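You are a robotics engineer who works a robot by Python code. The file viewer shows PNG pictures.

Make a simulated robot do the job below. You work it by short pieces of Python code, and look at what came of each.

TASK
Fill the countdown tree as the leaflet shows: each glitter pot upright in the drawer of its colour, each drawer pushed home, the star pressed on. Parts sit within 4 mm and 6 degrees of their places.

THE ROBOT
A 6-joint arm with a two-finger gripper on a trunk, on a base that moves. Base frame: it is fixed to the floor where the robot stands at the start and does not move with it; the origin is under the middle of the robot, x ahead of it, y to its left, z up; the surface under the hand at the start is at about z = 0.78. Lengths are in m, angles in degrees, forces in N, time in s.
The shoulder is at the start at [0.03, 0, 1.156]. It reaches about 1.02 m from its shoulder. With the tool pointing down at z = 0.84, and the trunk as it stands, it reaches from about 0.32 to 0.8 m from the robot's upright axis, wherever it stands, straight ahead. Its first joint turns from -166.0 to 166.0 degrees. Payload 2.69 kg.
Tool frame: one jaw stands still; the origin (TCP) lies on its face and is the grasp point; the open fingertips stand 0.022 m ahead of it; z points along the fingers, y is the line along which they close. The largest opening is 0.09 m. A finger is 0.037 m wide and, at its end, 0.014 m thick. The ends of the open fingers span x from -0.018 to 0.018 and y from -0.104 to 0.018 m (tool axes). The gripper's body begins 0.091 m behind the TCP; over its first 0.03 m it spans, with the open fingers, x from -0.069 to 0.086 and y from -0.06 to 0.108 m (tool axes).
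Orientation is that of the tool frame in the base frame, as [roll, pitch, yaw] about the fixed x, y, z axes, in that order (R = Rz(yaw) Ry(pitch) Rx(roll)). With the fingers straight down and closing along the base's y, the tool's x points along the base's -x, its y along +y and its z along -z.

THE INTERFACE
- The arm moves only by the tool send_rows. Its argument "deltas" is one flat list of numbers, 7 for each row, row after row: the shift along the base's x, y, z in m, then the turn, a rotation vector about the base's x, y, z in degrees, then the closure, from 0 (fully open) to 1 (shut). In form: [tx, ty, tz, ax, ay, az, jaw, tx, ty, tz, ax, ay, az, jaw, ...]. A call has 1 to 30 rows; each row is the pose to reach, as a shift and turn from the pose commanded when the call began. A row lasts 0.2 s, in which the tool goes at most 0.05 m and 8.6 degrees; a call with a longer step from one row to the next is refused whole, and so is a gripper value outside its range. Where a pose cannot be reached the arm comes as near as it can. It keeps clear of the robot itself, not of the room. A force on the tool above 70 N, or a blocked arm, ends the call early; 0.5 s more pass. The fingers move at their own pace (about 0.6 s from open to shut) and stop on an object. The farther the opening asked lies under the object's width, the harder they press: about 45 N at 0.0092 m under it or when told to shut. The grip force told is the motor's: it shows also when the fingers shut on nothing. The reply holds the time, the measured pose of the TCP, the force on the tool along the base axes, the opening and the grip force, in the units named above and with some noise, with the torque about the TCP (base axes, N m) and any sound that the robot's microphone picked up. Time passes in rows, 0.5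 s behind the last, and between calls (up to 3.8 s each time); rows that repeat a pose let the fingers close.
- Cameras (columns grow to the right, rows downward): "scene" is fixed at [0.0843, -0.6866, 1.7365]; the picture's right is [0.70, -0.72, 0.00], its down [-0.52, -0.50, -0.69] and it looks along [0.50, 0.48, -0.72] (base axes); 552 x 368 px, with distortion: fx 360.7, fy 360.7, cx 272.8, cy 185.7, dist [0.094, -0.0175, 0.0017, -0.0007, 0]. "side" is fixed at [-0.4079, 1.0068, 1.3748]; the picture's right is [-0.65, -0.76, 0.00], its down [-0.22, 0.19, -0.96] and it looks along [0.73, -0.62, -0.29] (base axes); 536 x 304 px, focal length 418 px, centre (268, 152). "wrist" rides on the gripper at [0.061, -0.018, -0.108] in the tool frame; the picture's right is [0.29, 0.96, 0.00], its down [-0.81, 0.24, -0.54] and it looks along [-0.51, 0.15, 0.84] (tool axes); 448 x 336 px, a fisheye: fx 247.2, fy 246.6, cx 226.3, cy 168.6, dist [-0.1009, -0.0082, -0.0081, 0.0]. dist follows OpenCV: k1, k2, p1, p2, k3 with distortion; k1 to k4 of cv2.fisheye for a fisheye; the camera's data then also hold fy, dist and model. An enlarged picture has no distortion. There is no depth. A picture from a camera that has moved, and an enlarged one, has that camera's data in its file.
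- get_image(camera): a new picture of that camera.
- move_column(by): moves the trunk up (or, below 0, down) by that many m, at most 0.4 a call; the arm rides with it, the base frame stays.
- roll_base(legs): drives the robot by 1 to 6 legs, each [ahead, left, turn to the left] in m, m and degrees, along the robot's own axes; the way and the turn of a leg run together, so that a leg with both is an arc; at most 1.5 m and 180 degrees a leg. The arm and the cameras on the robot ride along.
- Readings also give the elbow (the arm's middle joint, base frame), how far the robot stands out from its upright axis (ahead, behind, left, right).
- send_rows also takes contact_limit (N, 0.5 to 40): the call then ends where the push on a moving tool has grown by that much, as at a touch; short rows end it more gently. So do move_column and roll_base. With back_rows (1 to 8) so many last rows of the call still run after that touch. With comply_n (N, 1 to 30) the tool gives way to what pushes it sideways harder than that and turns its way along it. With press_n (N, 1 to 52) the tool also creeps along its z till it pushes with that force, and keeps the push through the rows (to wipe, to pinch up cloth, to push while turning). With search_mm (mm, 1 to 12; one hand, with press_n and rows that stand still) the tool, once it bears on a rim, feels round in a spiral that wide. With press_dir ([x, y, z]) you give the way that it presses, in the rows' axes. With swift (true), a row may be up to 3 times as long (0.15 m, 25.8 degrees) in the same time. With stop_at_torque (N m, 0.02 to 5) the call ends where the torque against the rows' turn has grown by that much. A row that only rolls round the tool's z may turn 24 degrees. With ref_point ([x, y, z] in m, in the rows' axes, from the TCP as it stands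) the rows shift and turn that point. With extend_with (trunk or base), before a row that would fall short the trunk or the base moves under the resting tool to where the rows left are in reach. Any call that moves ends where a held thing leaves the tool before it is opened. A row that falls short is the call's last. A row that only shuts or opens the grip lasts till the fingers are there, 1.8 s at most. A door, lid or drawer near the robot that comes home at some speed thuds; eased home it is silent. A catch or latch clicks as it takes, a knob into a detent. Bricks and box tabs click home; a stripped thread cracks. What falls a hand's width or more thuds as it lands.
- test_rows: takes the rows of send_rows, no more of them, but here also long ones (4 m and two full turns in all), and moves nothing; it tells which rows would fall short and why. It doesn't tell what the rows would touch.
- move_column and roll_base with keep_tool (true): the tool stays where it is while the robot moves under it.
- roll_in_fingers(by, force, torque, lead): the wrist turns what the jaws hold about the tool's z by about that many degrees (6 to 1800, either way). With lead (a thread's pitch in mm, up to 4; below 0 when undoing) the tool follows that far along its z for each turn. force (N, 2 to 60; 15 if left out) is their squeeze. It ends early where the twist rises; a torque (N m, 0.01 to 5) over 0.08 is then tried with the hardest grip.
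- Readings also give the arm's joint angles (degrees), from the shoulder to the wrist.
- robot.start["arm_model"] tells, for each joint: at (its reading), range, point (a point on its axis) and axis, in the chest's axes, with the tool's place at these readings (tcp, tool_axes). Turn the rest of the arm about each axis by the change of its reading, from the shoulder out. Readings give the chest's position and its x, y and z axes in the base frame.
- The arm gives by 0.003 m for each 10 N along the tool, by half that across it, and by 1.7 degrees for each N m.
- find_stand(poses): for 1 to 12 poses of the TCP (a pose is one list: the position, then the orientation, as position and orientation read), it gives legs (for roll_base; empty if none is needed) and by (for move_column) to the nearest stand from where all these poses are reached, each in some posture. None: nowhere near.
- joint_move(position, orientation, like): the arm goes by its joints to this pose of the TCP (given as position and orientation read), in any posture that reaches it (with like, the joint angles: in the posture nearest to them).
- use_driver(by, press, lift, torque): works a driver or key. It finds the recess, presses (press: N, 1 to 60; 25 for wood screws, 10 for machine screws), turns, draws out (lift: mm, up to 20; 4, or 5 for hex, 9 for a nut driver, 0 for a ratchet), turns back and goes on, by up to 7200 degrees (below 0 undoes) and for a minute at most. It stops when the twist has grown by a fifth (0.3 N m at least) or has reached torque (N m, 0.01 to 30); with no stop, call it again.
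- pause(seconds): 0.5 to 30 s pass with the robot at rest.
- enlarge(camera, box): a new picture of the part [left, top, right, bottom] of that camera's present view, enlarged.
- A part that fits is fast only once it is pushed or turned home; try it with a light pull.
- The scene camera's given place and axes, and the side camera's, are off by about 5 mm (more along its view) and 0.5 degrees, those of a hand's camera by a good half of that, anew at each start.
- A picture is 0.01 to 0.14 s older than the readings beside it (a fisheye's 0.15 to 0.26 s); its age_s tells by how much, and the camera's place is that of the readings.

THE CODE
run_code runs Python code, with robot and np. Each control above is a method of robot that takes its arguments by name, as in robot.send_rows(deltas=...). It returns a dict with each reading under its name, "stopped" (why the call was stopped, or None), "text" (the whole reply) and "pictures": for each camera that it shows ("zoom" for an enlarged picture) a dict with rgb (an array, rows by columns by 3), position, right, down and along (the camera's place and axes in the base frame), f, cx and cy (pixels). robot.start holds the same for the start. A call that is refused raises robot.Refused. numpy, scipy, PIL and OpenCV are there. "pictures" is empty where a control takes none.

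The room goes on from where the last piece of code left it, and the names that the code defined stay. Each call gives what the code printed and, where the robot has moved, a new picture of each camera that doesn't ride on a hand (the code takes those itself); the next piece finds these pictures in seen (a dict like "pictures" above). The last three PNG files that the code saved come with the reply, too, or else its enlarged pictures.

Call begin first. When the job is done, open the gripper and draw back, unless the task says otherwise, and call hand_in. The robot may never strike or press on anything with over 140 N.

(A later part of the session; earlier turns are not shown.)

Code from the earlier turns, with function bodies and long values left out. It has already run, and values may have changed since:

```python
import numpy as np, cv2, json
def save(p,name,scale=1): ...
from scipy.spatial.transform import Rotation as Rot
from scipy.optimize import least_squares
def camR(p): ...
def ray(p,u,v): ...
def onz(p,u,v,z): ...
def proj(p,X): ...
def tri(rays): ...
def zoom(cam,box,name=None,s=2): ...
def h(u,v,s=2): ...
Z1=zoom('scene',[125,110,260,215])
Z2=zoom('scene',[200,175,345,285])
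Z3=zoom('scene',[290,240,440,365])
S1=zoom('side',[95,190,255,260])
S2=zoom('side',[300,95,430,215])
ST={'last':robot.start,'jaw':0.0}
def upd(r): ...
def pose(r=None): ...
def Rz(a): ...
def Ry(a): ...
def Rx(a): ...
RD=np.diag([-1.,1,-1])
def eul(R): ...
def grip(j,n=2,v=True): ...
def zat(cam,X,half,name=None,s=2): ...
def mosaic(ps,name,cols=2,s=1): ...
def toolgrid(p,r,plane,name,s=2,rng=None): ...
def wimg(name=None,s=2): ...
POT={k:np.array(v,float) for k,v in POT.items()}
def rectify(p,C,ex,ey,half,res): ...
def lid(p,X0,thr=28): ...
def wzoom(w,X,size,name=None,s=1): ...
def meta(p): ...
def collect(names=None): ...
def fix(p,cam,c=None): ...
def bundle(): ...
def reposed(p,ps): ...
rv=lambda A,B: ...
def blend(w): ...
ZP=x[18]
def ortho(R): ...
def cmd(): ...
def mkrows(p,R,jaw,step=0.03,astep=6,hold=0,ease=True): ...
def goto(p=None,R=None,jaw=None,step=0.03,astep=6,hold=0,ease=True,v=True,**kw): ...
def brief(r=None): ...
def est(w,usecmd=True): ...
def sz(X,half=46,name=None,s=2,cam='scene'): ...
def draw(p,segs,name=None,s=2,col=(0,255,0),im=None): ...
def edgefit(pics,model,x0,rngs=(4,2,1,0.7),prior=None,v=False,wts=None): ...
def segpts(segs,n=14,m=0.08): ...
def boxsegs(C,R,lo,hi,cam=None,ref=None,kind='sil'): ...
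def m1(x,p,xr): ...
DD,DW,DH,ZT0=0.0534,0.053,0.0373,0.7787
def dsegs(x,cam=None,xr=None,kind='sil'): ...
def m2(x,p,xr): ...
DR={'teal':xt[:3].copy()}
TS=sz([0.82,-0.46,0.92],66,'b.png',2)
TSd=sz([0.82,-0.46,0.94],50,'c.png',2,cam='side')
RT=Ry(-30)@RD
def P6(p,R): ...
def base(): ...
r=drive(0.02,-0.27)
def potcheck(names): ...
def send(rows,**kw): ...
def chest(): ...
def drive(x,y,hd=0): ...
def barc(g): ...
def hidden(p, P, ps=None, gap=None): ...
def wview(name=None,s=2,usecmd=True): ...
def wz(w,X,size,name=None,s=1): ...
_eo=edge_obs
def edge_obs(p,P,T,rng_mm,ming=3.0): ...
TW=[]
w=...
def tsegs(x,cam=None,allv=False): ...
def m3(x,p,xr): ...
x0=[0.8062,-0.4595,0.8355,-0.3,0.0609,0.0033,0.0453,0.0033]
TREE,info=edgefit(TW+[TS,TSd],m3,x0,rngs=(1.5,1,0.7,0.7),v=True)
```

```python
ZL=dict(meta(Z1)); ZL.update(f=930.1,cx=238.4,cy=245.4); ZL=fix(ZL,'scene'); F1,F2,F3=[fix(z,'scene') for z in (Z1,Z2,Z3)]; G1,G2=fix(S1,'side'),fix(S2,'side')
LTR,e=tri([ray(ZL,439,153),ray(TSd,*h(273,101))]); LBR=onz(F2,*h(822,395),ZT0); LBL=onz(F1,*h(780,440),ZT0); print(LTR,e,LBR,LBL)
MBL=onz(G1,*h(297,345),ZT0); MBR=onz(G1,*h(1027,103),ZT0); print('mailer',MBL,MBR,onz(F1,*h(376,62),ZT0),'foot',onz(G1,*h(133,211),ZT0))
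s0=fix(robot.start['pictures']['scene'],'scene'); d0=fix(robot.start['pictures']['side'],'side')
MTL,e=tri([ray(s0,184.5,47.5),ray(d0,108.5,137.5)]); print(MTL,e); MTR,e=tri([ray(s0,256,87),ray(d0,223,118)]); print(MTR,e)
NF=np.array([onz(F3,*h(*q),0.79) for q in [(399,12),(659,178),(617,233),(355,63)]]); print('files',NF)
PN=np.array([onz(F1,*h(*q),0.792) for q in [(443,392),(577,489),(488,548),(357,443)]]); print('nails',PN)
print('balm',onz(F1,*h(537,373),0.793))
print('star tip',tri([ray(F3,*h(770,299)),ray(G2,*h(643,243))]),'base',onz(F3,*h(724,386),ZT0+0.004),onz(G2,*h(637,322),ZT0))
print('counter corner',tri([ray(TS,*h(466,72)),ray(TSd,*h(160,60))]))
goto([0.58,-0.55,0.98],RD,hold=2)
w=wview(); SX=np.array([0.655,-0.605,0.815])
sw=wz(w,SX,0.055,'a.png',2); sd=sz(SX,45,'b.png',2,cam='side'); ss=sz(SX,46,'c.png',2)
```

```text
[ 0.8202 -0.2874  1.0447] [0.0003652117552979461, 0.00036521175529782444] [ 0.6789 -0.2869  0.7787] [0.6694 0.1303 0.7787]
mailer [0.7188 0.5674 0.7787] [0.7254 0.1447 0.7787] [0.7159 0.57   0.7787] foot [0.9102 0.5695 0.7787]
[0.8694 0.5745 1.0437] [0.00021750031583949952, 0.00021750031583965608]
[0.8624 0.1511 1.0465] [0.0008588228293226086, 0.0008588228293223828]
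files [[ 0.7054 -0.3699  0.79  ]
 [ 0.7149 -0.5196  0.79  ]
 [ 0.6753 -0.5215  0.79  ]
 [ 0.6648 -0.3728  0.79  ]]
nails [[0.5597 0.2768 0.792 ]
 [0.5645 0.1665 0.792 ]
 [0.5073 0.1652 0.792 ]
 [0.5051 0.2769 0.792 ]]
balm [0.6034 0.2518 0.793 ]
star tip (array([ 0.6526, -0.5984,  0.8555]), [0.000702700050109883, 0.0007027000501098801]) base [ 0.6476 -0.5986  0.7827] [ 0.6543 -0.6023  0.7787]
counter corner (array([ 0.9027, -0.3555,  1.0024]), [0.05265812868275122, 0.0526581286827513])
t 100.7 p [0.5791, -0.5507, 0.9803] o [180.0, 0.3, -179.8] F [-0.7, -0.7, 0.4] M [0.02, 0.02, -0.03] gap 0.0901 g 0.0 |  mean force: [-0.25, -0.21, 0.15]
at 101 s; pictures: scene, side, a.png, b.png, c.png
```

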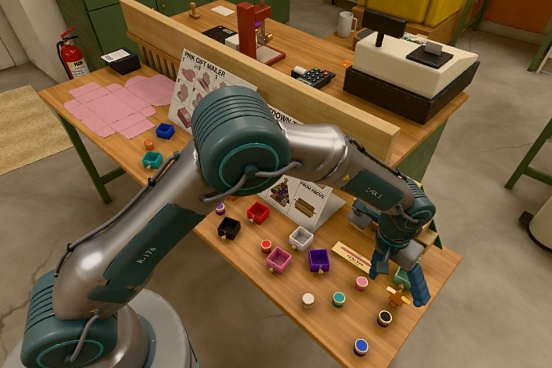

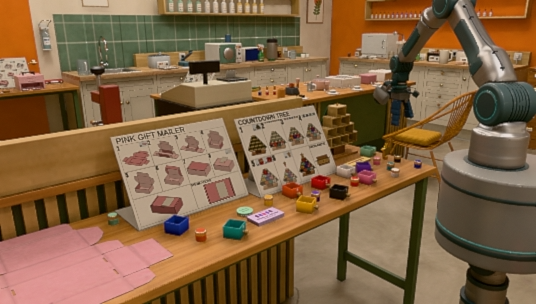

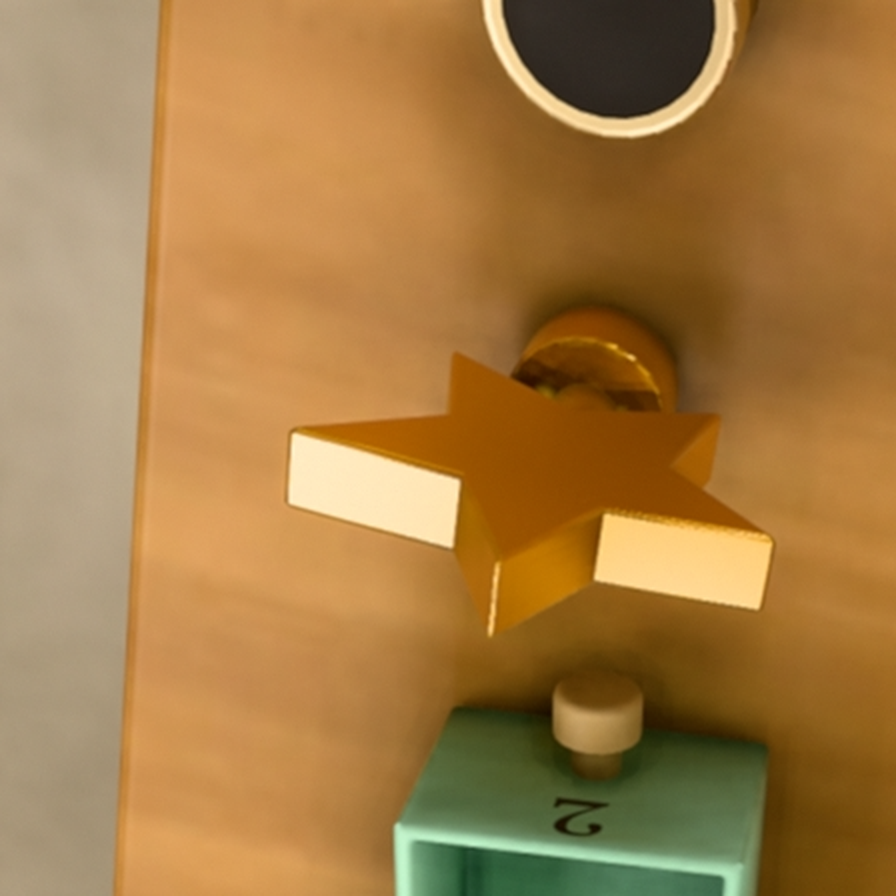

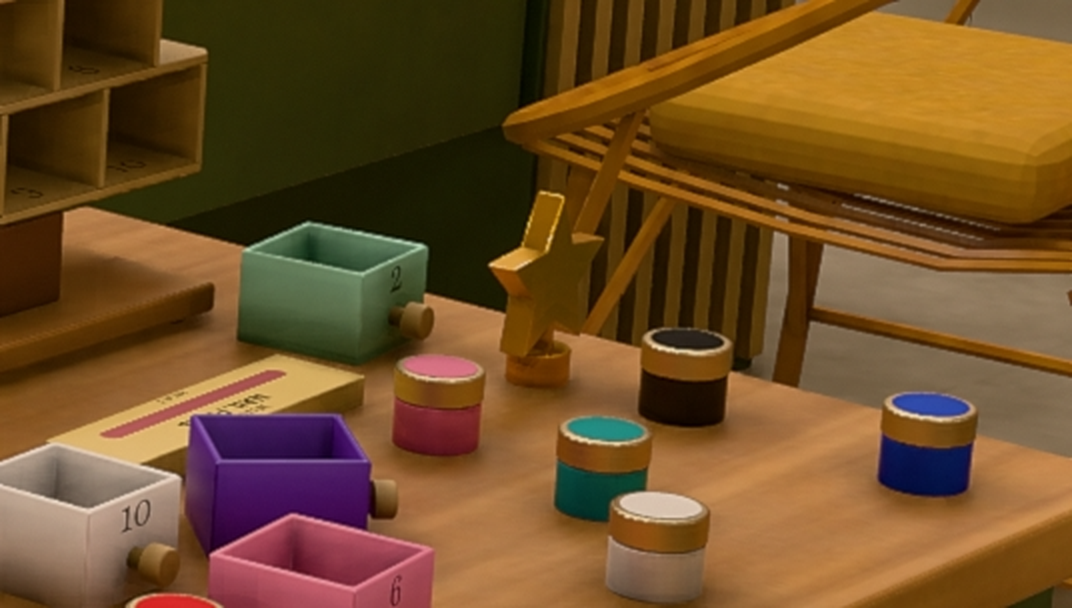

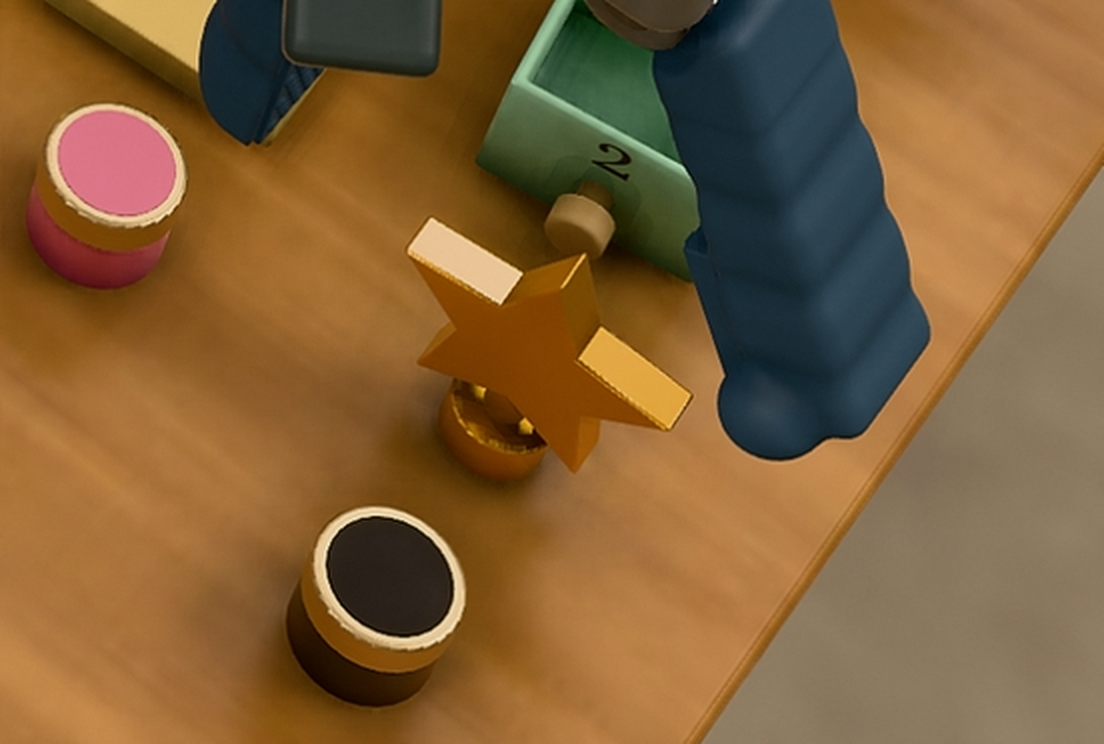

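```python
PR,PH=0.016,0.030
STAR=np.array([0.651,-0.600,5.0]); INTREE={}
def sdbox(P,C,R,hs):
    q=np.abs((P-C)@R)-hs; return np.linalg.norm(np.maximum(q,0),axis=1)+np.minimum(q.max(1),0)
def sdcyl(P,c,r,z0,z1):
    q=np.c_[np.linalg.norm(P[:,:2]-c[:2],axis=1)-r,np.abs(P[:,2]-(z0+z1)/2)-(z1-z0)/2]; return np.linalg.norm(np.maximum(q,0),axis=1)+np.minimum(q.max(1),0)
def panel(A,B,T,over):
    ey=(B-A)/np.linalg.norm(B-A); up=T-over; up-=ey*(up@ey); L=np.linalg.norm(up); ez=up/L
    return ((A+B)/2+up/2,np.c_[np.cross(ey,ez),ey,ez],np.array([0.003,np.linalg.norm(B-A)/2+.002,L/2+.002]))
SLOT={'black':(0,0),'orange':(0,1),'teal':(0,2),'white':(0,3),'yellow':(1,0),'blue':(1,1),'pink':(1,2),'mint':(2,0),'purple':(2,1),'red':(3,0)}
def slot(n):
    row,i=SLOT[n]; k=4-row
    return np.array(TREE[:3])+Rz(TREE[3])@np.array([0,((k-1)/2-i)*TREE[4],row*TREE[6]+TREE[7]])
FREEPOT=set(POT)
def world():
    Wd={}
    Wd['table']=[lambda P:sdbox(P,np.array([0.68,0.15,ZT0-.02]),np.eye(3),np.array([.255,.83,.02]))]
    for n,x in DR.items():
        if n in INTREE:
            s=slot(n); Wd['k_'+n]=[lambda P,s=s:sdbox(P,s+[-.008,0,.017],np.eye(3),np.array([.0085,.007,.007]))]; continue
        C=np.r_[x[:2],ZT0+DH/2]; R=Rz(x[2])
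        Wd['d_'+n]=[lambda P,C=C,R=R:sdbox(P,C,R,np.array([DD/2,DW/2,DH/2])),lambda P,C=C,R=R:sdbox(P,C+R@[-DD/2-.008,0,-.001],R,np.array([.0085,.007,.007]))]
    for n in FREEPOT: Wd['p_'+n]=[lambda P,c=POT[n]:sdcyl(P,c,PR,ZT0,ZP)]
    if STAR is not None: Wd['star']=[lambda P:sdbox(P,np.r_[STAR[:2],0.825],Rz(STAR[2]),np.array([.007,.035,.033])),lambda P:sdcyl(P,STAR,.012,ZT0,.80)]
    Wd['files']=[lambda P:sdbox(P,np.array([.690,-.446,.785]),Rz(3.8),np.array([.021,.076,.007]))]
    Wd['nails']=[lambda P:sdbox(P,np.array([.534,.2214,.786]),Rz(1.8),np.array([.029,.056,.008]))]
    Wd['balm']=[lambda P:sdcyl(P,np.array([.6034,.2518]),.025,ZT0,.796)]
    a=panel(LBR,LBL,LTR,LBR); b=panel(MBR,MBL,MTR,MBR)
    Wd['leaflet']=[lambda P:sdbox(P,*a)]; Wd['mailerleaf']=[lambda P:sdbox(P,*b)]
    O=np.array(TREE[:3]);R=Rz(TREE[3])
    Wd['tree']=[lambda P,row=row:sdbox(P,O+R@[.029,0,(row+.5)*TREE[6]+.0017],R,np.array([.029,((4-row)*TREE[4]+.004)/2,TREE[6]/2+.0017])) for row in range(4)]+[lambda P:sdbox(P,np.array([.835,-.4595,.786]),R,np.array([.062,.10,.008])),lambda P:sdcyl(P,np.array([.833,-.4595]),.004,1.0,1.031)]
    Wd['counter']=[lambda P:sdbox(P,np.array([1.25,0.5,0.55]),np.eye(3),np.array([.30,.80,.55]))]
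    return Wd
def boxpts(lo,hi,d=0.004):
    g=[np.linspace(a,b,max(2,int(np.ceil((b-a)/d))+1)) for a,b in zip(lo,hi)]; X=np.stack(np.meshgrid(*g,indexing='ij'),-1).reshape(-1,3)
    return X[(np.isclose(X,lo)|np.isclose(X,hi)).any(1)]
GFIX=np.r_[boxpts([-.018,0,-.091],[.018,.019,.008]),boxpts([-.0165,0,.008],[.0165,.016,.017]),boxpts([-.016,0,.017],[.016,.011,.022])]
GBODY=np.r_[boxpts([-.045,-.062,-.14],[.026,.024,-.088],.008),boxpts([.048,-.04,-.135],[.087,0,-.098],.008),boxpts([-.07,.062,-.18],[.0,.11,-.082],.008),boxpts([-.042,-.042,-.29],[.042,.05,-.14],.01)]
def gmov(g):
    y,z=barc(g); a=np.arctan2(y+0.05,z+0.082); Rf=Rot.from_euler('x',-a).as_matrix(); o=np.array([0,-0.05,-0.082])
    body=boxpts([-.016,-.0175,0],[.016,.006,.096])@Rf.T+o
    t=np.linspace(0,2*np.pi,14)[:-1]; bar=[[x,y+r*np.cos(q),z+r*np.sin(q)] for x,r in [(-.0225,.002),(-.02,.0065),(-.014,.009),(-.007,.009),(0,.009),(.007,.009),(.014,.009),(.02,.0065),(.0225,.002)] for q in t]
    return np.r_[body,bar]
def clear(p,R,gap,skip=(),extra=None,Wd=None,lim=0.012):
    Wd=Wd or world(); out={}
    parts={'fix':GFIX,'mov':gmov(gap),'body':GBODY}
    if extra is not None: parts['held']=extra
    for pn,Q in parts.items():
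        P=Q@R.T+p
        for n,fs in Wd.items():
            if n in skip or (pn,n) in skip: continue
            d=min(f(P).min() for f in fs)
            if d<lim: out[pn+':'+n]=round(float(d)*1000,1)
    return out
def pathclear(poses,gap,skip=(),extra=None,lim=0.012):
    Wd=world(); out={}
    for (p0,R0),(p1,R1) in zip(poses[:-1],poses[1:]):
        p0=np.array(p0);p1=np.array(p1); rv=Rot.from_matrix(R1@R0.T).as_rotvec(); n=int(max(np.linalg.norm(p1-p0)/0.012,np.linalg.norm(rv)/0.1))+2
        for t in np.linspace(0,1,n):
            for k,d in clear(p0+(p1-p0)*t,Rot.from_rotvec(rv*t).as_matrix()@R0,gap,skip,extra,Wd,lim).items(): out[k]=min(d,out.get(k,99))
    return out
AM=robot.start['arm_model']; JI=[0,1,3,4,5,6]
def fk(q):
    R=np.eye(3); t=np.zeros(3)
    for i in JI:
        a=np.array(AM['axis'][i]); Ri=Rot.from_rotvec(a/np.linalg.norm(a)*np.radians(q[i]-AM['at'][i])).as_matrix(); pt=np.array(AM['point'][i])
        t=R@(pt-Ri@pt)+t; R=R@Ri
    return R@np.array(AM['tcp'])+t,R@np.array(AM['tool_axes']).T
def ik(p,R,ch=None,q0=None):
    ch=chest()[0] if ch is None else np.array(ch); q0=np.array(ST['last']['joint angles'] if q0 is None else q0,float)
    def res(x):
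        q=np.zeros(7); q[JI]=x; a,B=fk(q); return np.r_[(a+ch-p)*1000,Rot.from_matrix(B@R.T).as_rotvec()*200]
    s=least_squares(res,q0[JI]); q=np.zeros(7); q[JI]=s.x; return q.round(0),round(float(np.linalg.norm(s.fun)),1)
TILT=30
def dgrasp(x,tilt=TILT,along=0.0,z=0.0325,side=0.0):
    R=Rz(x[2]); return np.r_[x[:2],ZT0]+R@[-DD/2+along,DW/2+side,z],R@Ry(-tilt)@RD
print(ik(*pose()),ST['last']['joint angles'])
for n in DR:
    p,R=dgrasp(DR[n],side=0.002); print(n,clear(p,R,0.062),ik(p,R,q0=[0,40,0,100,0,20,0]))
for n in SLOT:
    s=slot(n); p=s+[-0.030,DW/2,0.0345]; print(n,clear(p,RT,0.053),ik(p,RT,q0=[0,40,0,100,0,20,0]))
```

```text
(array([ 28.,  40.,   0.,  93.,   0.,  47., -28.]), 0.0) [28.3, 39.3, 0.0, 93.1, 0.4, 47.1, -28.6]
teal {'fix:table': 5.4, 'fix:d_teal': 2.0, 'mov:d_teal': 7.0} (array([-61.,  67.,   0.,  73., -46.,  19.,  69.]), 0.0)
red {'fix:table': 5.4, 'fix:d_red': 2.0, 'mov:d_red': 7.0} (array([-23.,  51.,   0., 120.,  21., -21.,  -6.]), 0.0)
pink {'fix:table': 5.4, 'fix:d_pink': 2.0, 'fix:p_red': 10.8, 'mov:d_pink': 7.0} (array([  1.,  49.,   0., 139.,  -7., -38.,  -2.]), 0.0)
white {'fix:table': 5.4, 'fix:d_white': 2.0, 'mov:d_white': 7.0, 'mov:d_purple': -8.7} (array([ -1.,  50.,   0., 122.,  -3., -23.,   0.]), 0.0)
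purple {'fix:table': 5.4, 'fix:d_purple': 2.0, 'mov:d_purple': 7.0} (array([  24.,   52.,    0.,  114.,   84.,   28., -152.]), 0.0)
black {'fix:table': 5.4, 'fix:d_black': 2.0, 'mov:d_black': 7.0} (array([-28.,  49.,   0., 137.,   6., -35.,   1.]), 0.0)
orange {'fix:table': 5.4, 'fix:d_orange': 2.0, 'mov:d_orange': 7.0} (array([-38.,  56.,   0., 102., -96.,  19., 132.]), 0.0)
yellow {'fix:table': 5.4, 'fix:d_yellow': 2.0, 'mov:d_yellow': 7.0, 'mov:p_purple': 11.5} (array([-46.,  51.,   0., 122.,  25., -23.,  -7.]), 0.0)
mint {'fix:table': 5.4, 'fix:d_mint': 2.0, 'fix:star': 3.6, 'mov:d_mint': 7.0, 'mov:star': 8.1} (array([ 29.,  62.,   0.,  85.,  65.,  20., -98.]), 0.0)
blue {'fix:table': 5.4, 'fix:d_blue': 2.0, 'mov:d_blue': 7.0, 'body:mailerleaf': -3.0} (array([-47.,  92.,   0.,  12.,  11.,  63., 200.]), 199.6)
black {'fix:tree': 5.2, 'mov:tree': 6.0, 'body:leaflet': -2.9} (array([  6.,  55.,   0.,  89.,  26.,   7., -31.]), 0.0)
orange {'fix:tree': 5.2, 'mov:tree': 6.0, 'body:leaflet': 5.7} (array([ 12.,  56.,   0.,  87.,  36.,  10., -46.]), 0.0)
teal {'fix:tree': 5.2, 'mov:tree': 6.0, 'body:tree': 11.5} (array([ 17.,  57.,   0.,  83.,  38.,  14., -53.]), 0.0)
white {'fix:tree': 5.2, 'mov:tree': 6.4, 'body:tree': 10.5} (array([ 23.,  60.,   0.,  78.,  37.,  18., -56.]), 0.0)
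yellow {'fix:tree': 5.2, 'mov:tree': 6.0, 'body:leaflet': 7.5} (array([  9.,  51.,   0.,  89.,  23.,  12., -30.]), 0.0)
blue {'fix:tree': 5.2, 'mov:tree': 6.0} (array([ 15.,  52.,   0.,  86.,  29.,  15., -41.]), 0.0)
pink {'fix:tree': 5.2, 'mov:tree': 6.4, 'body:tree': 11.5} (array([ 20.,  54.,   0.,  81.,  32.,  19., -48.]), 0.0)
mint {'fix:tree': 5.2, 'mov:tree': 6.0} (array([ 12.,  47.,   0.,  88.,  21.,  17., -30.]), 0.0)
purple {'fix:tree': 5.2, 'mov:tree': 6.4} (array([ 17.,  49.,   0.,  84.,  25.,  20., -39.]), 0.0)
red {'fix:tree': 5.2, 'mov:tree': 6.4} (array([ 15.,  44.,   0.,  85.,  19.,  23., -31.]), 0.0)
at 101 s; pictures: none, as the robot has not moved
```

```python
for ch in ([0.0,-0.25,0.956],[0.03,-0.27,0.956]):
  for tilt in (30,38):
    print('chest',ch,'tilt',tilt)
    for n in DR:
        if n=='blue': continue
        p,R=dgrasp(DR[n],tilt); print('  ',n,ik(p,R,ch,q0=[0,40,0,100,0,30,0]),end='')
        p=slot(n)+[-0.030,DW/2,0.0345]; R=Ry(-tilt)@RD; print(ik(p,R,ch,q0=[0,40,0,100,0,30,0]),{k:v for k,v in clear(p,R,0.053).items() if 'body' in k})
```

```text
chest [0.0, -0.25, 0.956] tilt 30
   teal (array([-58.,  48.,   0.,  78., -25.,  29.,  44.]), 0.0)(array([ 19.,  45.,   0.,  73.,  16.,  35., -29.]), 0.0) {'body:tree': 11.5}
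   red (array([-19.,  26.,   0., 120., -51.,   7.,  60.]), 0.0)(array([ 16.,  38.,   0.,  64.,  10.,  50., -21.]), 0.0) {}
   pink (array([  5.,  16.,   0., 138., -59.,  -7.,  49.]), 0.0)(array([ 21.,  44.,   0.,  67.,  15.,  42., -30.]), 0.0) {'body:tree': 11.5}
   white (array([  2.,  25.,   0., 121.,  33.,   5., -38.]), 0.0)(array([ 23.,  48.,   0.,  66.,  18.,  39., -35.]), 0.0) {'body:tree': 10.5}
   purple (array([  25.,   31.,    0.,  111.,   48.,   40., -111.]), 0.0)(array([ 19.,  41.,   0.,  66.,  13.,  45., -25.]), 0.0) {}
   black (array([-22.,  16.,   0., 138.,  10.,  -4.,  -9.]), 0.0)(array([  8.,  41.,   0.,  80.,   8.,  29., -14.]), 0.0) {'body:leaflet': -2.9}
   orange (array([-35.,  34.,   0., 104., -47.,  24.,  77.]), 0.0)(array([ 13.,  43.,   0.,  77.,  13.,  32., -22.]), 0.0) {'body:leaflet': 5.7}
   yellow (array([-41.,  24.,   0., 124., -66.,   8.,  78.]), 0.0)(array([ 11.,  39.,   0.,  76.,   9.,  36., -17.]), 0.0) {'body:leaflet': 7.5}
   mint (array([ 30.,  47.,   0.,  79.,  33.,  34., -63.]), 0.0)(array([ 13.,  38.,   0.,  71.,  10.,  42., -19.]), 0.0) {}
chest [0.0, -0.25, 0.956] tilt 38
   teal (array([-59.,  46.,   0.,  84., -48.,  21.,  67.]), 0.0)(array([ 19.,  43.,   0.,  80.,  30.,  24., -44.]), 0.0) {}
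   red (array([-19.,  26.,   0., 125.,  41., -11., -32.]), 0.0)(array([ 17.,  34.,   0.,  73.,  17.,  37., -27.]), 0.0) {}
   pink (array([  6.,  16.,   0., 143., -26., -18.,  14.]), 0.0)(array([ 22.,  41.,   0.,  75.,  27.,  30., -41.]), 0.0) {}
   white (array([  2.,  25.,   0., 126., -21., -10.,  16.]), 0.0)(array([ 24.,  46.,   0.,  74.,  32.,  28., -49.]), 0.0) {}
   purple (array([  28.,   32.,    0.,  112.,   60.,   43., -125.]), 0.0)(array([ 19.,  37.,   0.,  75.,  22.,  33., -34.]), 0.0) {}
   black (array([-23.,  17.,   0., 143.,   3., -17.,  -2.]), 0.0)(array([  8.,  39.,   0.,  88.,  18.,  17., -24.]), 0.0) {'body:leaflet': -0.4}
   orange (array([-36.,  34.,   0., 108., -76.,  23., 106.]), 0.0)(array([ 14.,  40.,   0.,  85.,  26.,  20., -36.]), 0.0) {'body:leaflet': 5.9}
   yellow (array([-42.,  24.,   0., 129.,  44., -13., -31.]), 0.0)(array([ 11.,  36.,   0.,  84.,  18.,  23., -25.]), 0.0) {}
   mint (array([ 32.,  46.,   0.,  85.,  53.,  30., -83.]), 0.0)(array([ 14.,  35.,   0.,  79.,  17.,  30., -26.]), 0.0) {}
chest [0.03, -0.27, 0.956] tilt 30
   teal (array([-61.,  48.,   0.,  77., -27.,  31.,  48.]), 0.0)(array([ 18.,  40.,   0.,  82.,  17.,  31., -30.]), 0.0) {'body:tree': 11.5}
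   red (array([ -23.,   24.,    0.,  124.,  113.,   -8., -101.]), 0.0)(array([ 15.,  32.,   0.,  73.,  10.,  45., -20.]), 0.0) {}
   pink (array([  1.,  13.,   0., 143., -37.,  -7.,  29.]), 0.0)(array([ 20.,  39.,   0.,  77.,  16.,  37., -31.]), 0.0) {'body:tree': 11.5}
   white (array([  -1.,   23.,    0.,  126., -138.,   -2.,  136.]), 0.0)(array([ 23.,  43.,   0.,  76.,  20.,  34., -37.]), 0.0) {'body:tree': 10.5}
   purple (array([  24.,   27.,    0.,  117.,   51.,   37., -115.]), 0.0)(array([ 18.,  35.,   0.,  76.,  13.,  41., -26.]), 0.0) {}
   black (array([-28.,  14.,   0., 141.,  33.,  -6., -28.]), 0.0)(array([  7.,  37.,   0.,  88.,   7.,  26., -12.]), 0.0) {'body:leaflet': -2.9}
   orange (array([-38.,  33.,   0., 106., -49.,  25.,  83.]), 0.0)(array([ 12.,  38.,   0.,  86.,  13.,  28., -22.]), 0.0) {'body:leaflet': 5.7}
   yellow (array([-46.,  23.,   0., 125., 108., -10., -92.]), 0.0)(array([  9.,  34.,   0.,  84.,   9.,  32., -16.]), 0.0) {'body:leaflet': 7.5}
   mint (array([ 30.,  42.,   0.,  88.,  37.,  31., -68.]), 0.0)(array([ 12.,  33.,   0.,  80.,  10.,  38., -18.]), 0.0) {}
chest [0.03, -0.27, 0.956] tilt 38
   teal (array([-62.,  46.,   0.,  84., -49.,  23.,  70.]), 0.0)(array([ 18.,  38.,   0.,  89.,  35.,  20., -48.]), 0.0) {}
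   red (array([-23.,  24.,   0., 129.,  46., -13., -32.]), 0.0)(array([ 16.,  29.,   0.,  82.,  17.,  33., -27.]), 0.0) {}
   pink (array([  2.,  14.,   0., 148., -17., -20.,   9.]), 0.0)(array([ 21.,  36.,   0.,  84.,  30.,  27., -44.]), 0.0) {}
   white (array([ -1.,  23.,   0., 131.,  -8., -12.,   6.]), 0.0)(array([ 24.,  41.,   0.,  84.,  37.,  25., -53.]), 0.0) {}
   purple (array([  27.,   29.,    0.,  119.,   64.,   42., -129.]), 0.0)(array([ 18.,  32.,   0.,  84.,  23.,  30., -35.]), 0.0) {}
   black (array([-28.,  15.,   0., 146.,  14., -19.,  -7.]), 0.0)(array([  7.,  35.,   0.,  95.,  18.,  13., -23.]), 0.0) {'body:leaflet': -0.4}
   orange (array([-40.,  33.,   0., 111., -76.,  25., 110.]), 0.0)(array([ 13.,  36.,   0.,  93.,  29.,  16., -38.]), 0.0) {'body:leaflet': 5.9}
   yellow (array([-47.,  23.,   0., 130.,  53., -15., -36.]), 0.0)(array([ 10.,  32.,   0.,  92.,  18.,  20., -25.]), 0.0) {}
   mint (array([ 32.,  42.,   0.,  93.,  60.,  27., -91.]), 0.0)(array([ 13.,  30.,   0.,  87.,  18.,  26., -26.]), 0.0) {}
at 101 s; pictures: none, as the robot has not moved
```

```python
GBODY=np.r_[boxpts([-.045,-.062,-.14],[.026,.024,-.091],.008),boxpts([.048,-.04,-.135],[.087,0,-.098],.008),boxpts([-.069,.062,-.18],[.0,.11,-.091],.008),boxpts([-.042,-.042,-.29],[.042,.05,-.14],.01)]
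goto([0.50,-0.42,1.02],RD,v=False)
r=upd(robot.move_column(by=-0.2,keep_tool=True)); brief(r); print(r['chest position'],r['joint angles'])
ST['cmd']=pose(); ST['n']=1
def JAW(g): return float(np.clip(1-g/0.09,0,1))
def potpose(c,yaw,side=0.0,dz=0.0):
    R=Rz(yaw); return np.r_[c[:2],ZP+0.0025+dz]+R@[0,PR+side,0],R@RD
def lookpot(n,z=None,name=None):
    w=wview(); X=POT[n].copy()
    if z is not None: X[2]=z
    q=wz(w,X,0.035,name,1.5); L=lid(q,X); return L,q
yaw=3.4
p,R=potpose(POT['white'],yaw,0.004); print(clear(p,R,0.05))
goto(p+[0,0,0.09],R,jaw=JAW(0.055),hold=2)
L,q=lookpot('white'); print((L['C']-POT['white'])*1000,L['rad'],L['sd'])
goto(p+[0,0,0.035],R,hold=2)
L,q=lookpot('white',name='a.png'); print((L['C']-POT['white'])*1000,L['rad'],L['sd'])
```

```text
t 106.5 p [0.501, -0.4192, 1.0214] o [179.9, 0.3, -179.8] F [-0.3, -0.4, -0.2] M [0.01, 0.0, 0.02] gap 0.0901 g 0.0 | 
[0.0267, -0.2704, 0.9559] [18.7, 8.9, 0.0, 101.0, 0.3, 69.8, -18.8]
{'fix:table': 10.6, 'fix:p_white': 4.0}
t 108.7 p [0.484, -0.4093, 0.8985] o [179.9, -0.3, -176.9] F [-0.1, 0.0, -0.4] M [0.01, -0.01, -0.02] gap 0.0549 g 0.0 |  mean force: [0.26, 0.2, -0.12]
[0.9547 0.9213 0.    ] 0.013244403047255975 6.125851215363615e-05
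t 109.9 p [0.4841, -0.4083, 0.8469] o [179.9, -0.3, -176.9] F [0.7, -0.9, -0.8] M [0.02, -0.01, -0.05] gap 0.0549 g 0.1 |  mean force: [0.28, -0.22, -0.14]
[-0.0889  1.2482  0.    ] 0.012455691009573881 0.0014120834368335341
at 110 s; pictures: scene, side, a.png
```

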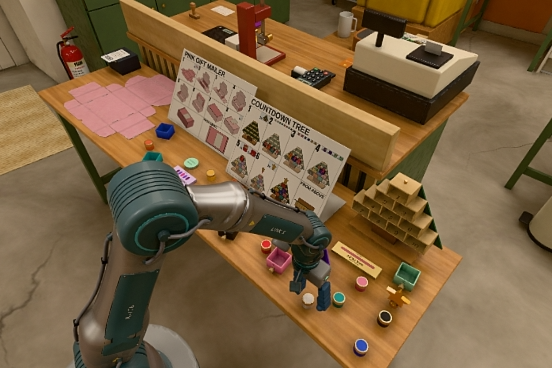

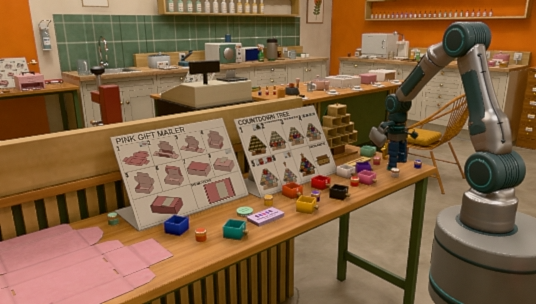

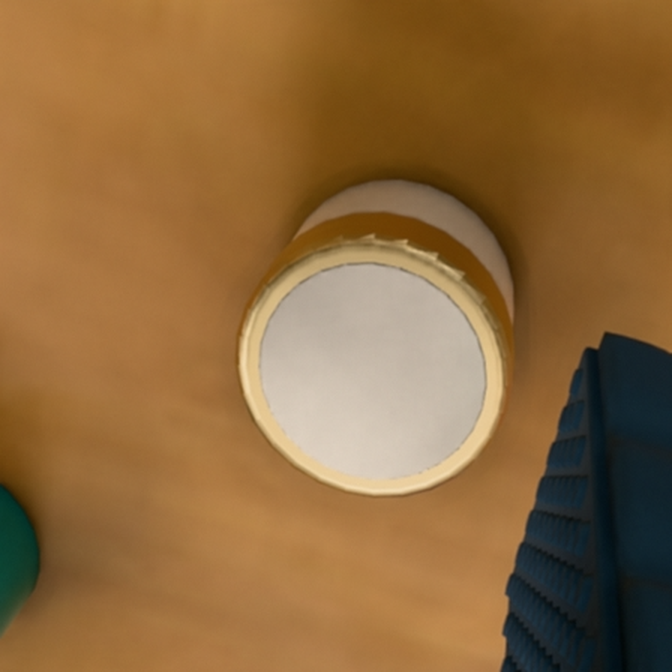

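```python
LR=0.0131
def circ(C,r,n=48,R=np.eye(3)):
    t=np.linspace(0,2*np.pi,n+1)[:-1]; return C+r*np.c_[np.cos(t),np.sin(t),0*t]@R.T,np.c_[-np.sin(t),np.cos(t),0*t]@R.T
def csegs(C,r,R=np.eye(3)):
    P,_=circ(C,r,36,R); return list(zip(P,np.roll(P,1,0)))
def lidfit(q,X,r=None):
    X=np.array(X,float); L=lid(q,X)
    c=L['C'][:2] if L and 0.009<L['rad']<0.0145 else X[:2]
    x,info=edgefit([q],lambda x,p,xr:circ(np.r_[x[:2],X[2]],x[2]),[*c,L['rad'] if L and L['sd']<0.0003 and 0.011<L['rad']<0.0145 else LR],rngs=(1.5,1,0.6),prior=[.01,.01,.001])
    return np.r_[x[:2],X[2]],x[2],info
C,rr,info=lidfit(q,POT['white']); print((C-POT['white'])*1000,rr,info)
P_,R_=q['ps']; T=lambda *a:P_+R_@np.array(a)
segs=csegs(C,rr)+csegs(C,0.016)+csegs(np.r_[C[:2],ZT0],0.0155)+[(T(.016,0,.022),T(-.016,0,.022)),(T(.016,0,.022),T(.018,0,-.03)),(T(-.016,0,.022),T(-.018,0,-.03)),(T(.016,0,.022),T(.016,.014,.022))]
draw(q,segs,'a.png',2)
w=wview(); q2=wz(w,T(0,-.025,0.005),0.045); y,z=barc(0.055)
draw(q2,segs+csegs(T(.0135,y,z),.009,R_@Ry(90))+csegs(T(-.0135,y,z),.009,R_@Ry(90)),'b.png',2);
```

```text
[-0.0205  0.5609  0.    ] 0.013412467002470072 [(48, 0.07, 1.0)]
at 110 s; pictures: a.png, b.png
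```

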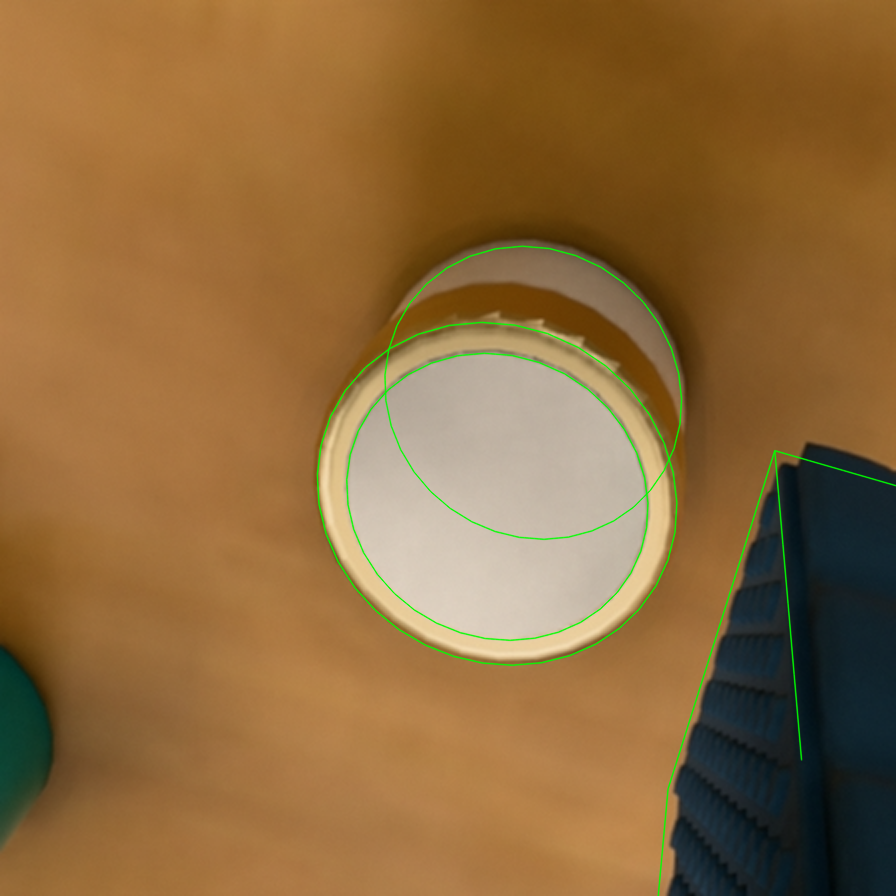

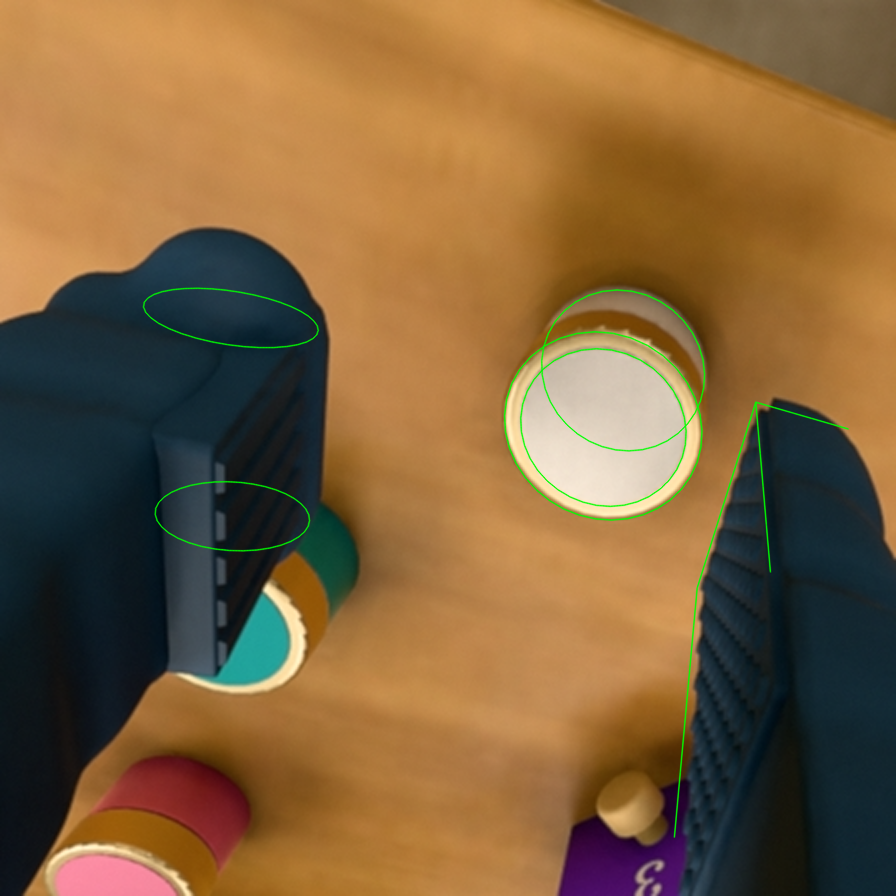

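```python
PR=0.0163; LR=0.0133
POT['white']=C
p,R=potpose(C,yaw,0.003)
goto(p,R,step=0.012,hold=1,contact_limit=6)
p,R=potpose(C,yaw,0.0003)
goto(p,R,step=0.002,hold=1)
for g in (0.040,0.036,0.028): grip(JAW(g),n=2)
goto(p+[0,0,0.02],R,step=0.008,hold=2)
w=wview(); P_,R_=w['ps']; X=P_+R_@[0,-PR,0.0025]
q=wz(w,X,0.04); Cc,rr,info=lidfit(q,X); print('in tool',R_.T@(Cc-P_)*1000,rr,info)
draw(q,csegs(Cc,rr),'a.png',2)
sz(X,46,'b.png',2); sz(X,45,'c.png',2,cam='side');
```

```text
t 111.9 p [0.4859, -0.4089, 0.8112] o [-179.8, -0.1, -176.4] F [0.3, -0.2, -0.4] M [0.0, 0.0, -0.02] gap 0.0549 g 0.1 | 
t 112.8 p [0.4846, -0.4127, 0.8116] o [-179.8, -0.1, -176.4] F [-0.4, 1.0, 1.1] M [-0.01, -0.05, -0.01] gap 0.0549 g 0.0 | 
t 113.8 p [0.4847, -0.4126, 0.8113] o [-179.8, -0.1, -176.4] F [0.7, -1.0, 0.0] M [0.01, -0.01, 0.02] gap 0.04 g 0.0 |  mean force: [0.18, 0.21, 0.24]
t 114.6 p [0.4849, -0.4124, 0.8111] o [-179.9, -0.2, -176.4] F [-0.4, 0.0, -0.2] M [-0.04, -0.01, 0.05] gap 0.036 g 0.1 |  mean force: [-0.11, -0.22, 0.15]
t 115.4 p [0.4855, -0.4114, 0.8098] o [-179.9, -0.2, -176.4] F [0.4, 0.7, -1.0] M [0.03, 0.02, 0.02] gap 0.031 g 14.8 |  mean force: [0.16, -0.39, -0.15]
t 116.9 p [0.4841, -0.4126, 0.8299] o [-179.9, -0.2, -176.4] F [0.9, -0.2, 0.6] M [-0.02, 0.02, 0.0] gap 0.031 g 14.7 |  mean force: [0.0, -0.2, -0.07]
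in tool [  0.6595 -14.2106   2.4999] 0.014179181177826107 [(27, 0.11, 0.46)]
at 117 s; pictures: scene, side, a.png, b.png, c.png
```

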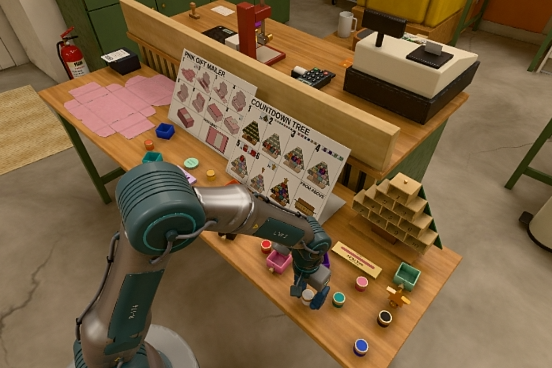

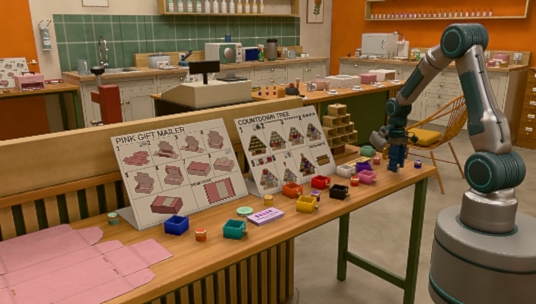

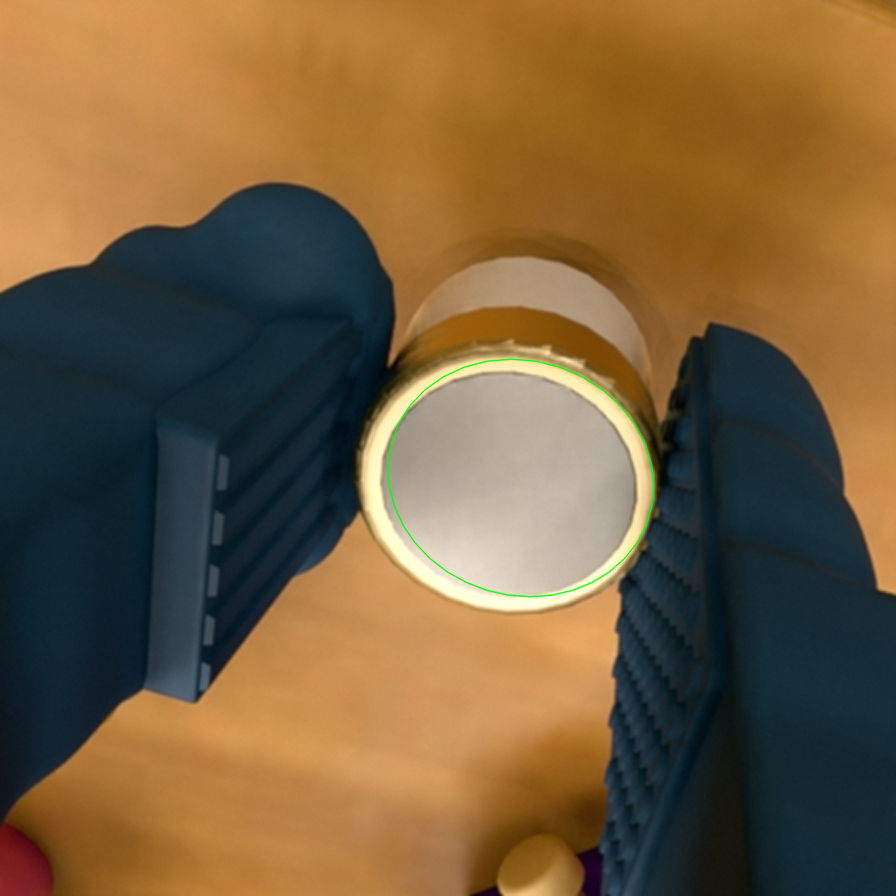

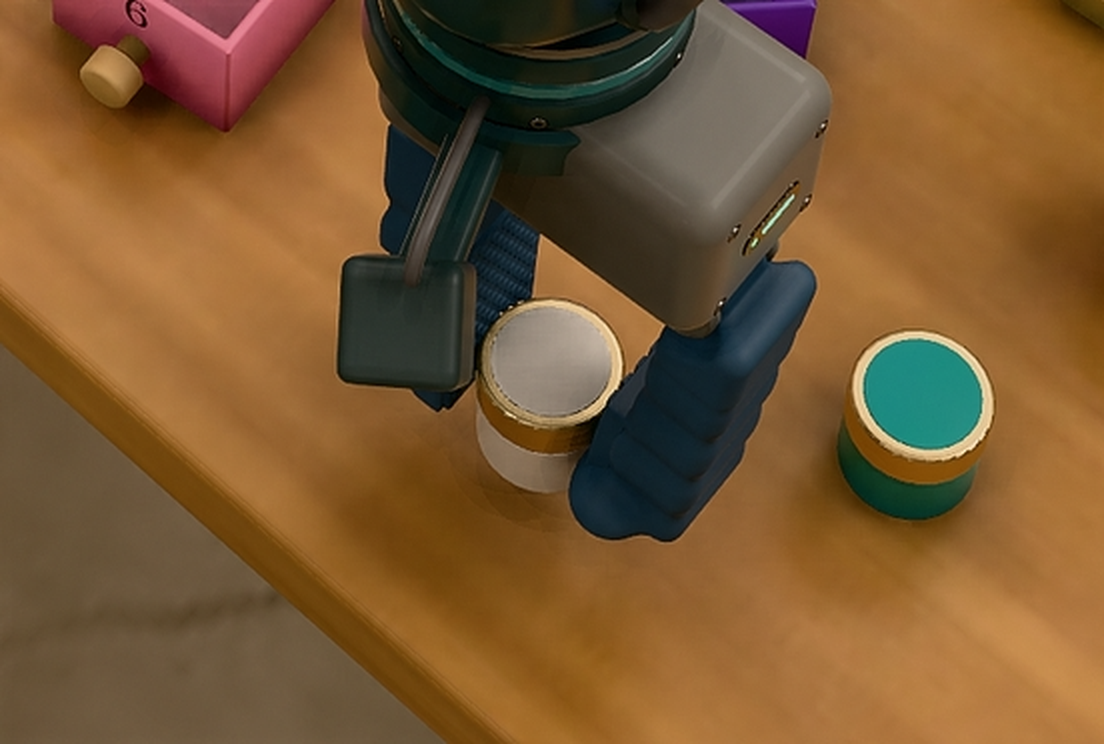

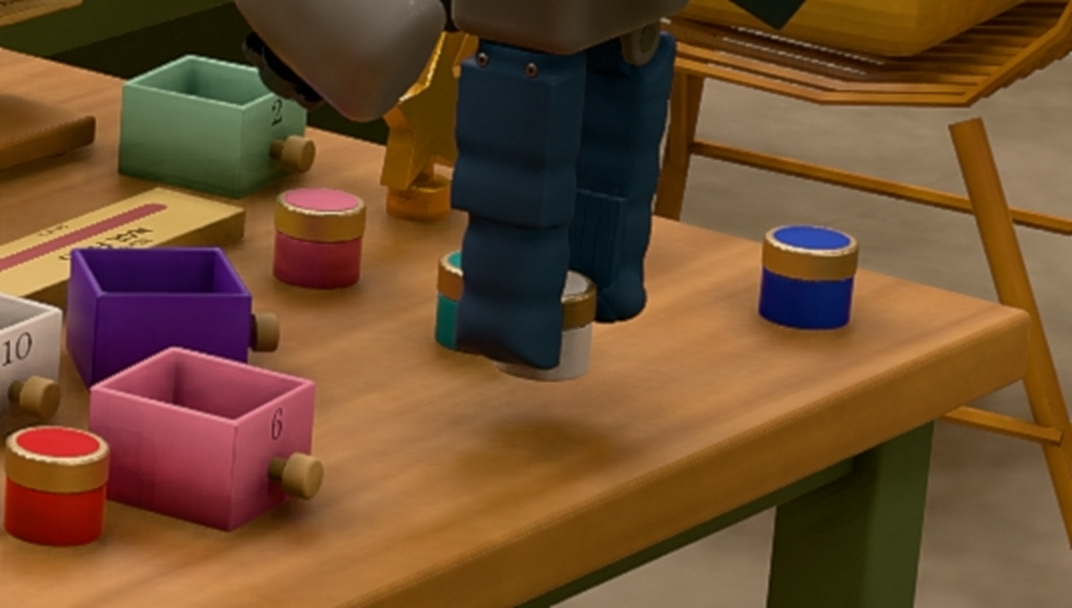

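```python
def lidfit(q,X,rng=0.008,rs=np.arange(12.4,14.3,0.2)):
    X=np.array(X,float); res=0.0002
    im,G=rectify(q,X,[1,0,0],[0,1,0],0.016+rng,res); f=cv2.GaussianBlur(im.astype(np.float32),(0,0),1.2)
    gx=cv2.Sobel(f,cv2.CV_32F,1,0)/8; gy=cv2.Sobel(f,cv2.CV_32F,0,1)/8; n=im.shape[0]//2; m=int(rng/res); best=(-1,)
    t=np.linspace(0,2*np.pi,49)[:-1]; gr=[np.minimum(np.linalg.norm(gx*np.cos(a)+gy*np.sin(a),axis=2),7) for a in t]
    for r in rs:
        S=0
        for a,g in zip(t,gr):
            i=n+int(round(r*np.sin(a)/0.2)); j=n+int(round(r*np.cos(a)/0.2)); S=S+g[i-m:i+m+1,j-m:j+m+1]
        k=np.unravel_index(np.argmax(S),S.shape)
        if S[k]>best[0]: best=(S[k],r,G[n-m+k[0],n-m+k[1]])
    x,info=edgefit([q],lambda x,p,xr:circ(np.r_[x[:2],X[2]],x[2]),[*best[2][:2],best[1]/1000],rngs=(0.7,0.5),prior=[.01,.01,.001])
    return np.r_[x[:2],X[2]],x[2],info
def potinhand():
    w=wview(); P_,R_=w['ps']; X=P_+R_@[0,-PR,0.0025]
    q=wz(w,X,0.035); Cc,rr,info=lidfit(q,X,0.005); t=R_.T@(Cc-P_); print('pot in tool',(t*1000).round(1),round(rr*1000,2),info)
    return t,draw(q,csegs(Cc,rr),s=1)
def lookdrawer(n,w=None):
    w=w or wview(); X=np.r_[DR[n][:2],0.80]; q=wz(w,X,0.055)
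    x,info=edgefit([q],m2,DR[n],rngs=(3,1.5,0.8)); print('drawer',n,x,'d',((x-DR[n])*[1000,1000,1]).round(1),info)
    return x,draw(q,dsegs(x),s=1),q
tp,im1=potinhand()
n='white'; x=DR[n]; R=Rz(x[2])@RD
goto(cmd()[0]+[0,0,0.07],v=False)
goto(np.r_[x[:2],0.90]+Rz(x[2])@[0.045,0.02,0],R,step=0.02,hold=2)
x1,im2,q=lookdrawer(n)
goto(np.r_[x[:2],0.875]+Rz(x[2])@[0,PR,0],R,step=0.015,hold=2)
x2,im3,q=lookdrawer(n)
mosaic([im1,im2,im3],'a.png',3,1.2)
```

```text
pot in tool [ -0.4 -15.3   2.5] 13.7 [(48, 0.12, 1.0)]
t 122.6 p [0.671, -0.2622, 0.8988] o [179.8, 0.1, -176.9] F [0.1, 0.5, 1.3] M [0.04, 0.01, 0.0] gap 0.031 g 13.8 |  mean force: [0.14, -0.17, -0.02]
drawer white [ 0.625  -0.285   3.6141] d [ 0.2 -0.6  0.2] [(42, 0.03, 0.5)]
t 124.3 p [0.6243, -0.2697, 0.8752] o [179.8, 0.1, -176.9] F [0.3, 0.8, 0.7] M [-0.04, 0.02, -0.01] gap 0.031 g 13.3 |  mean force: [0.01, -0.3, -0.25]
drawer white [ 0.6248 -0.2843  3.7258] d [-0.1  0.1  0.4] [(48, 0.04, 0.48)]
at 124 s; pictures: scene, side, a.png
```

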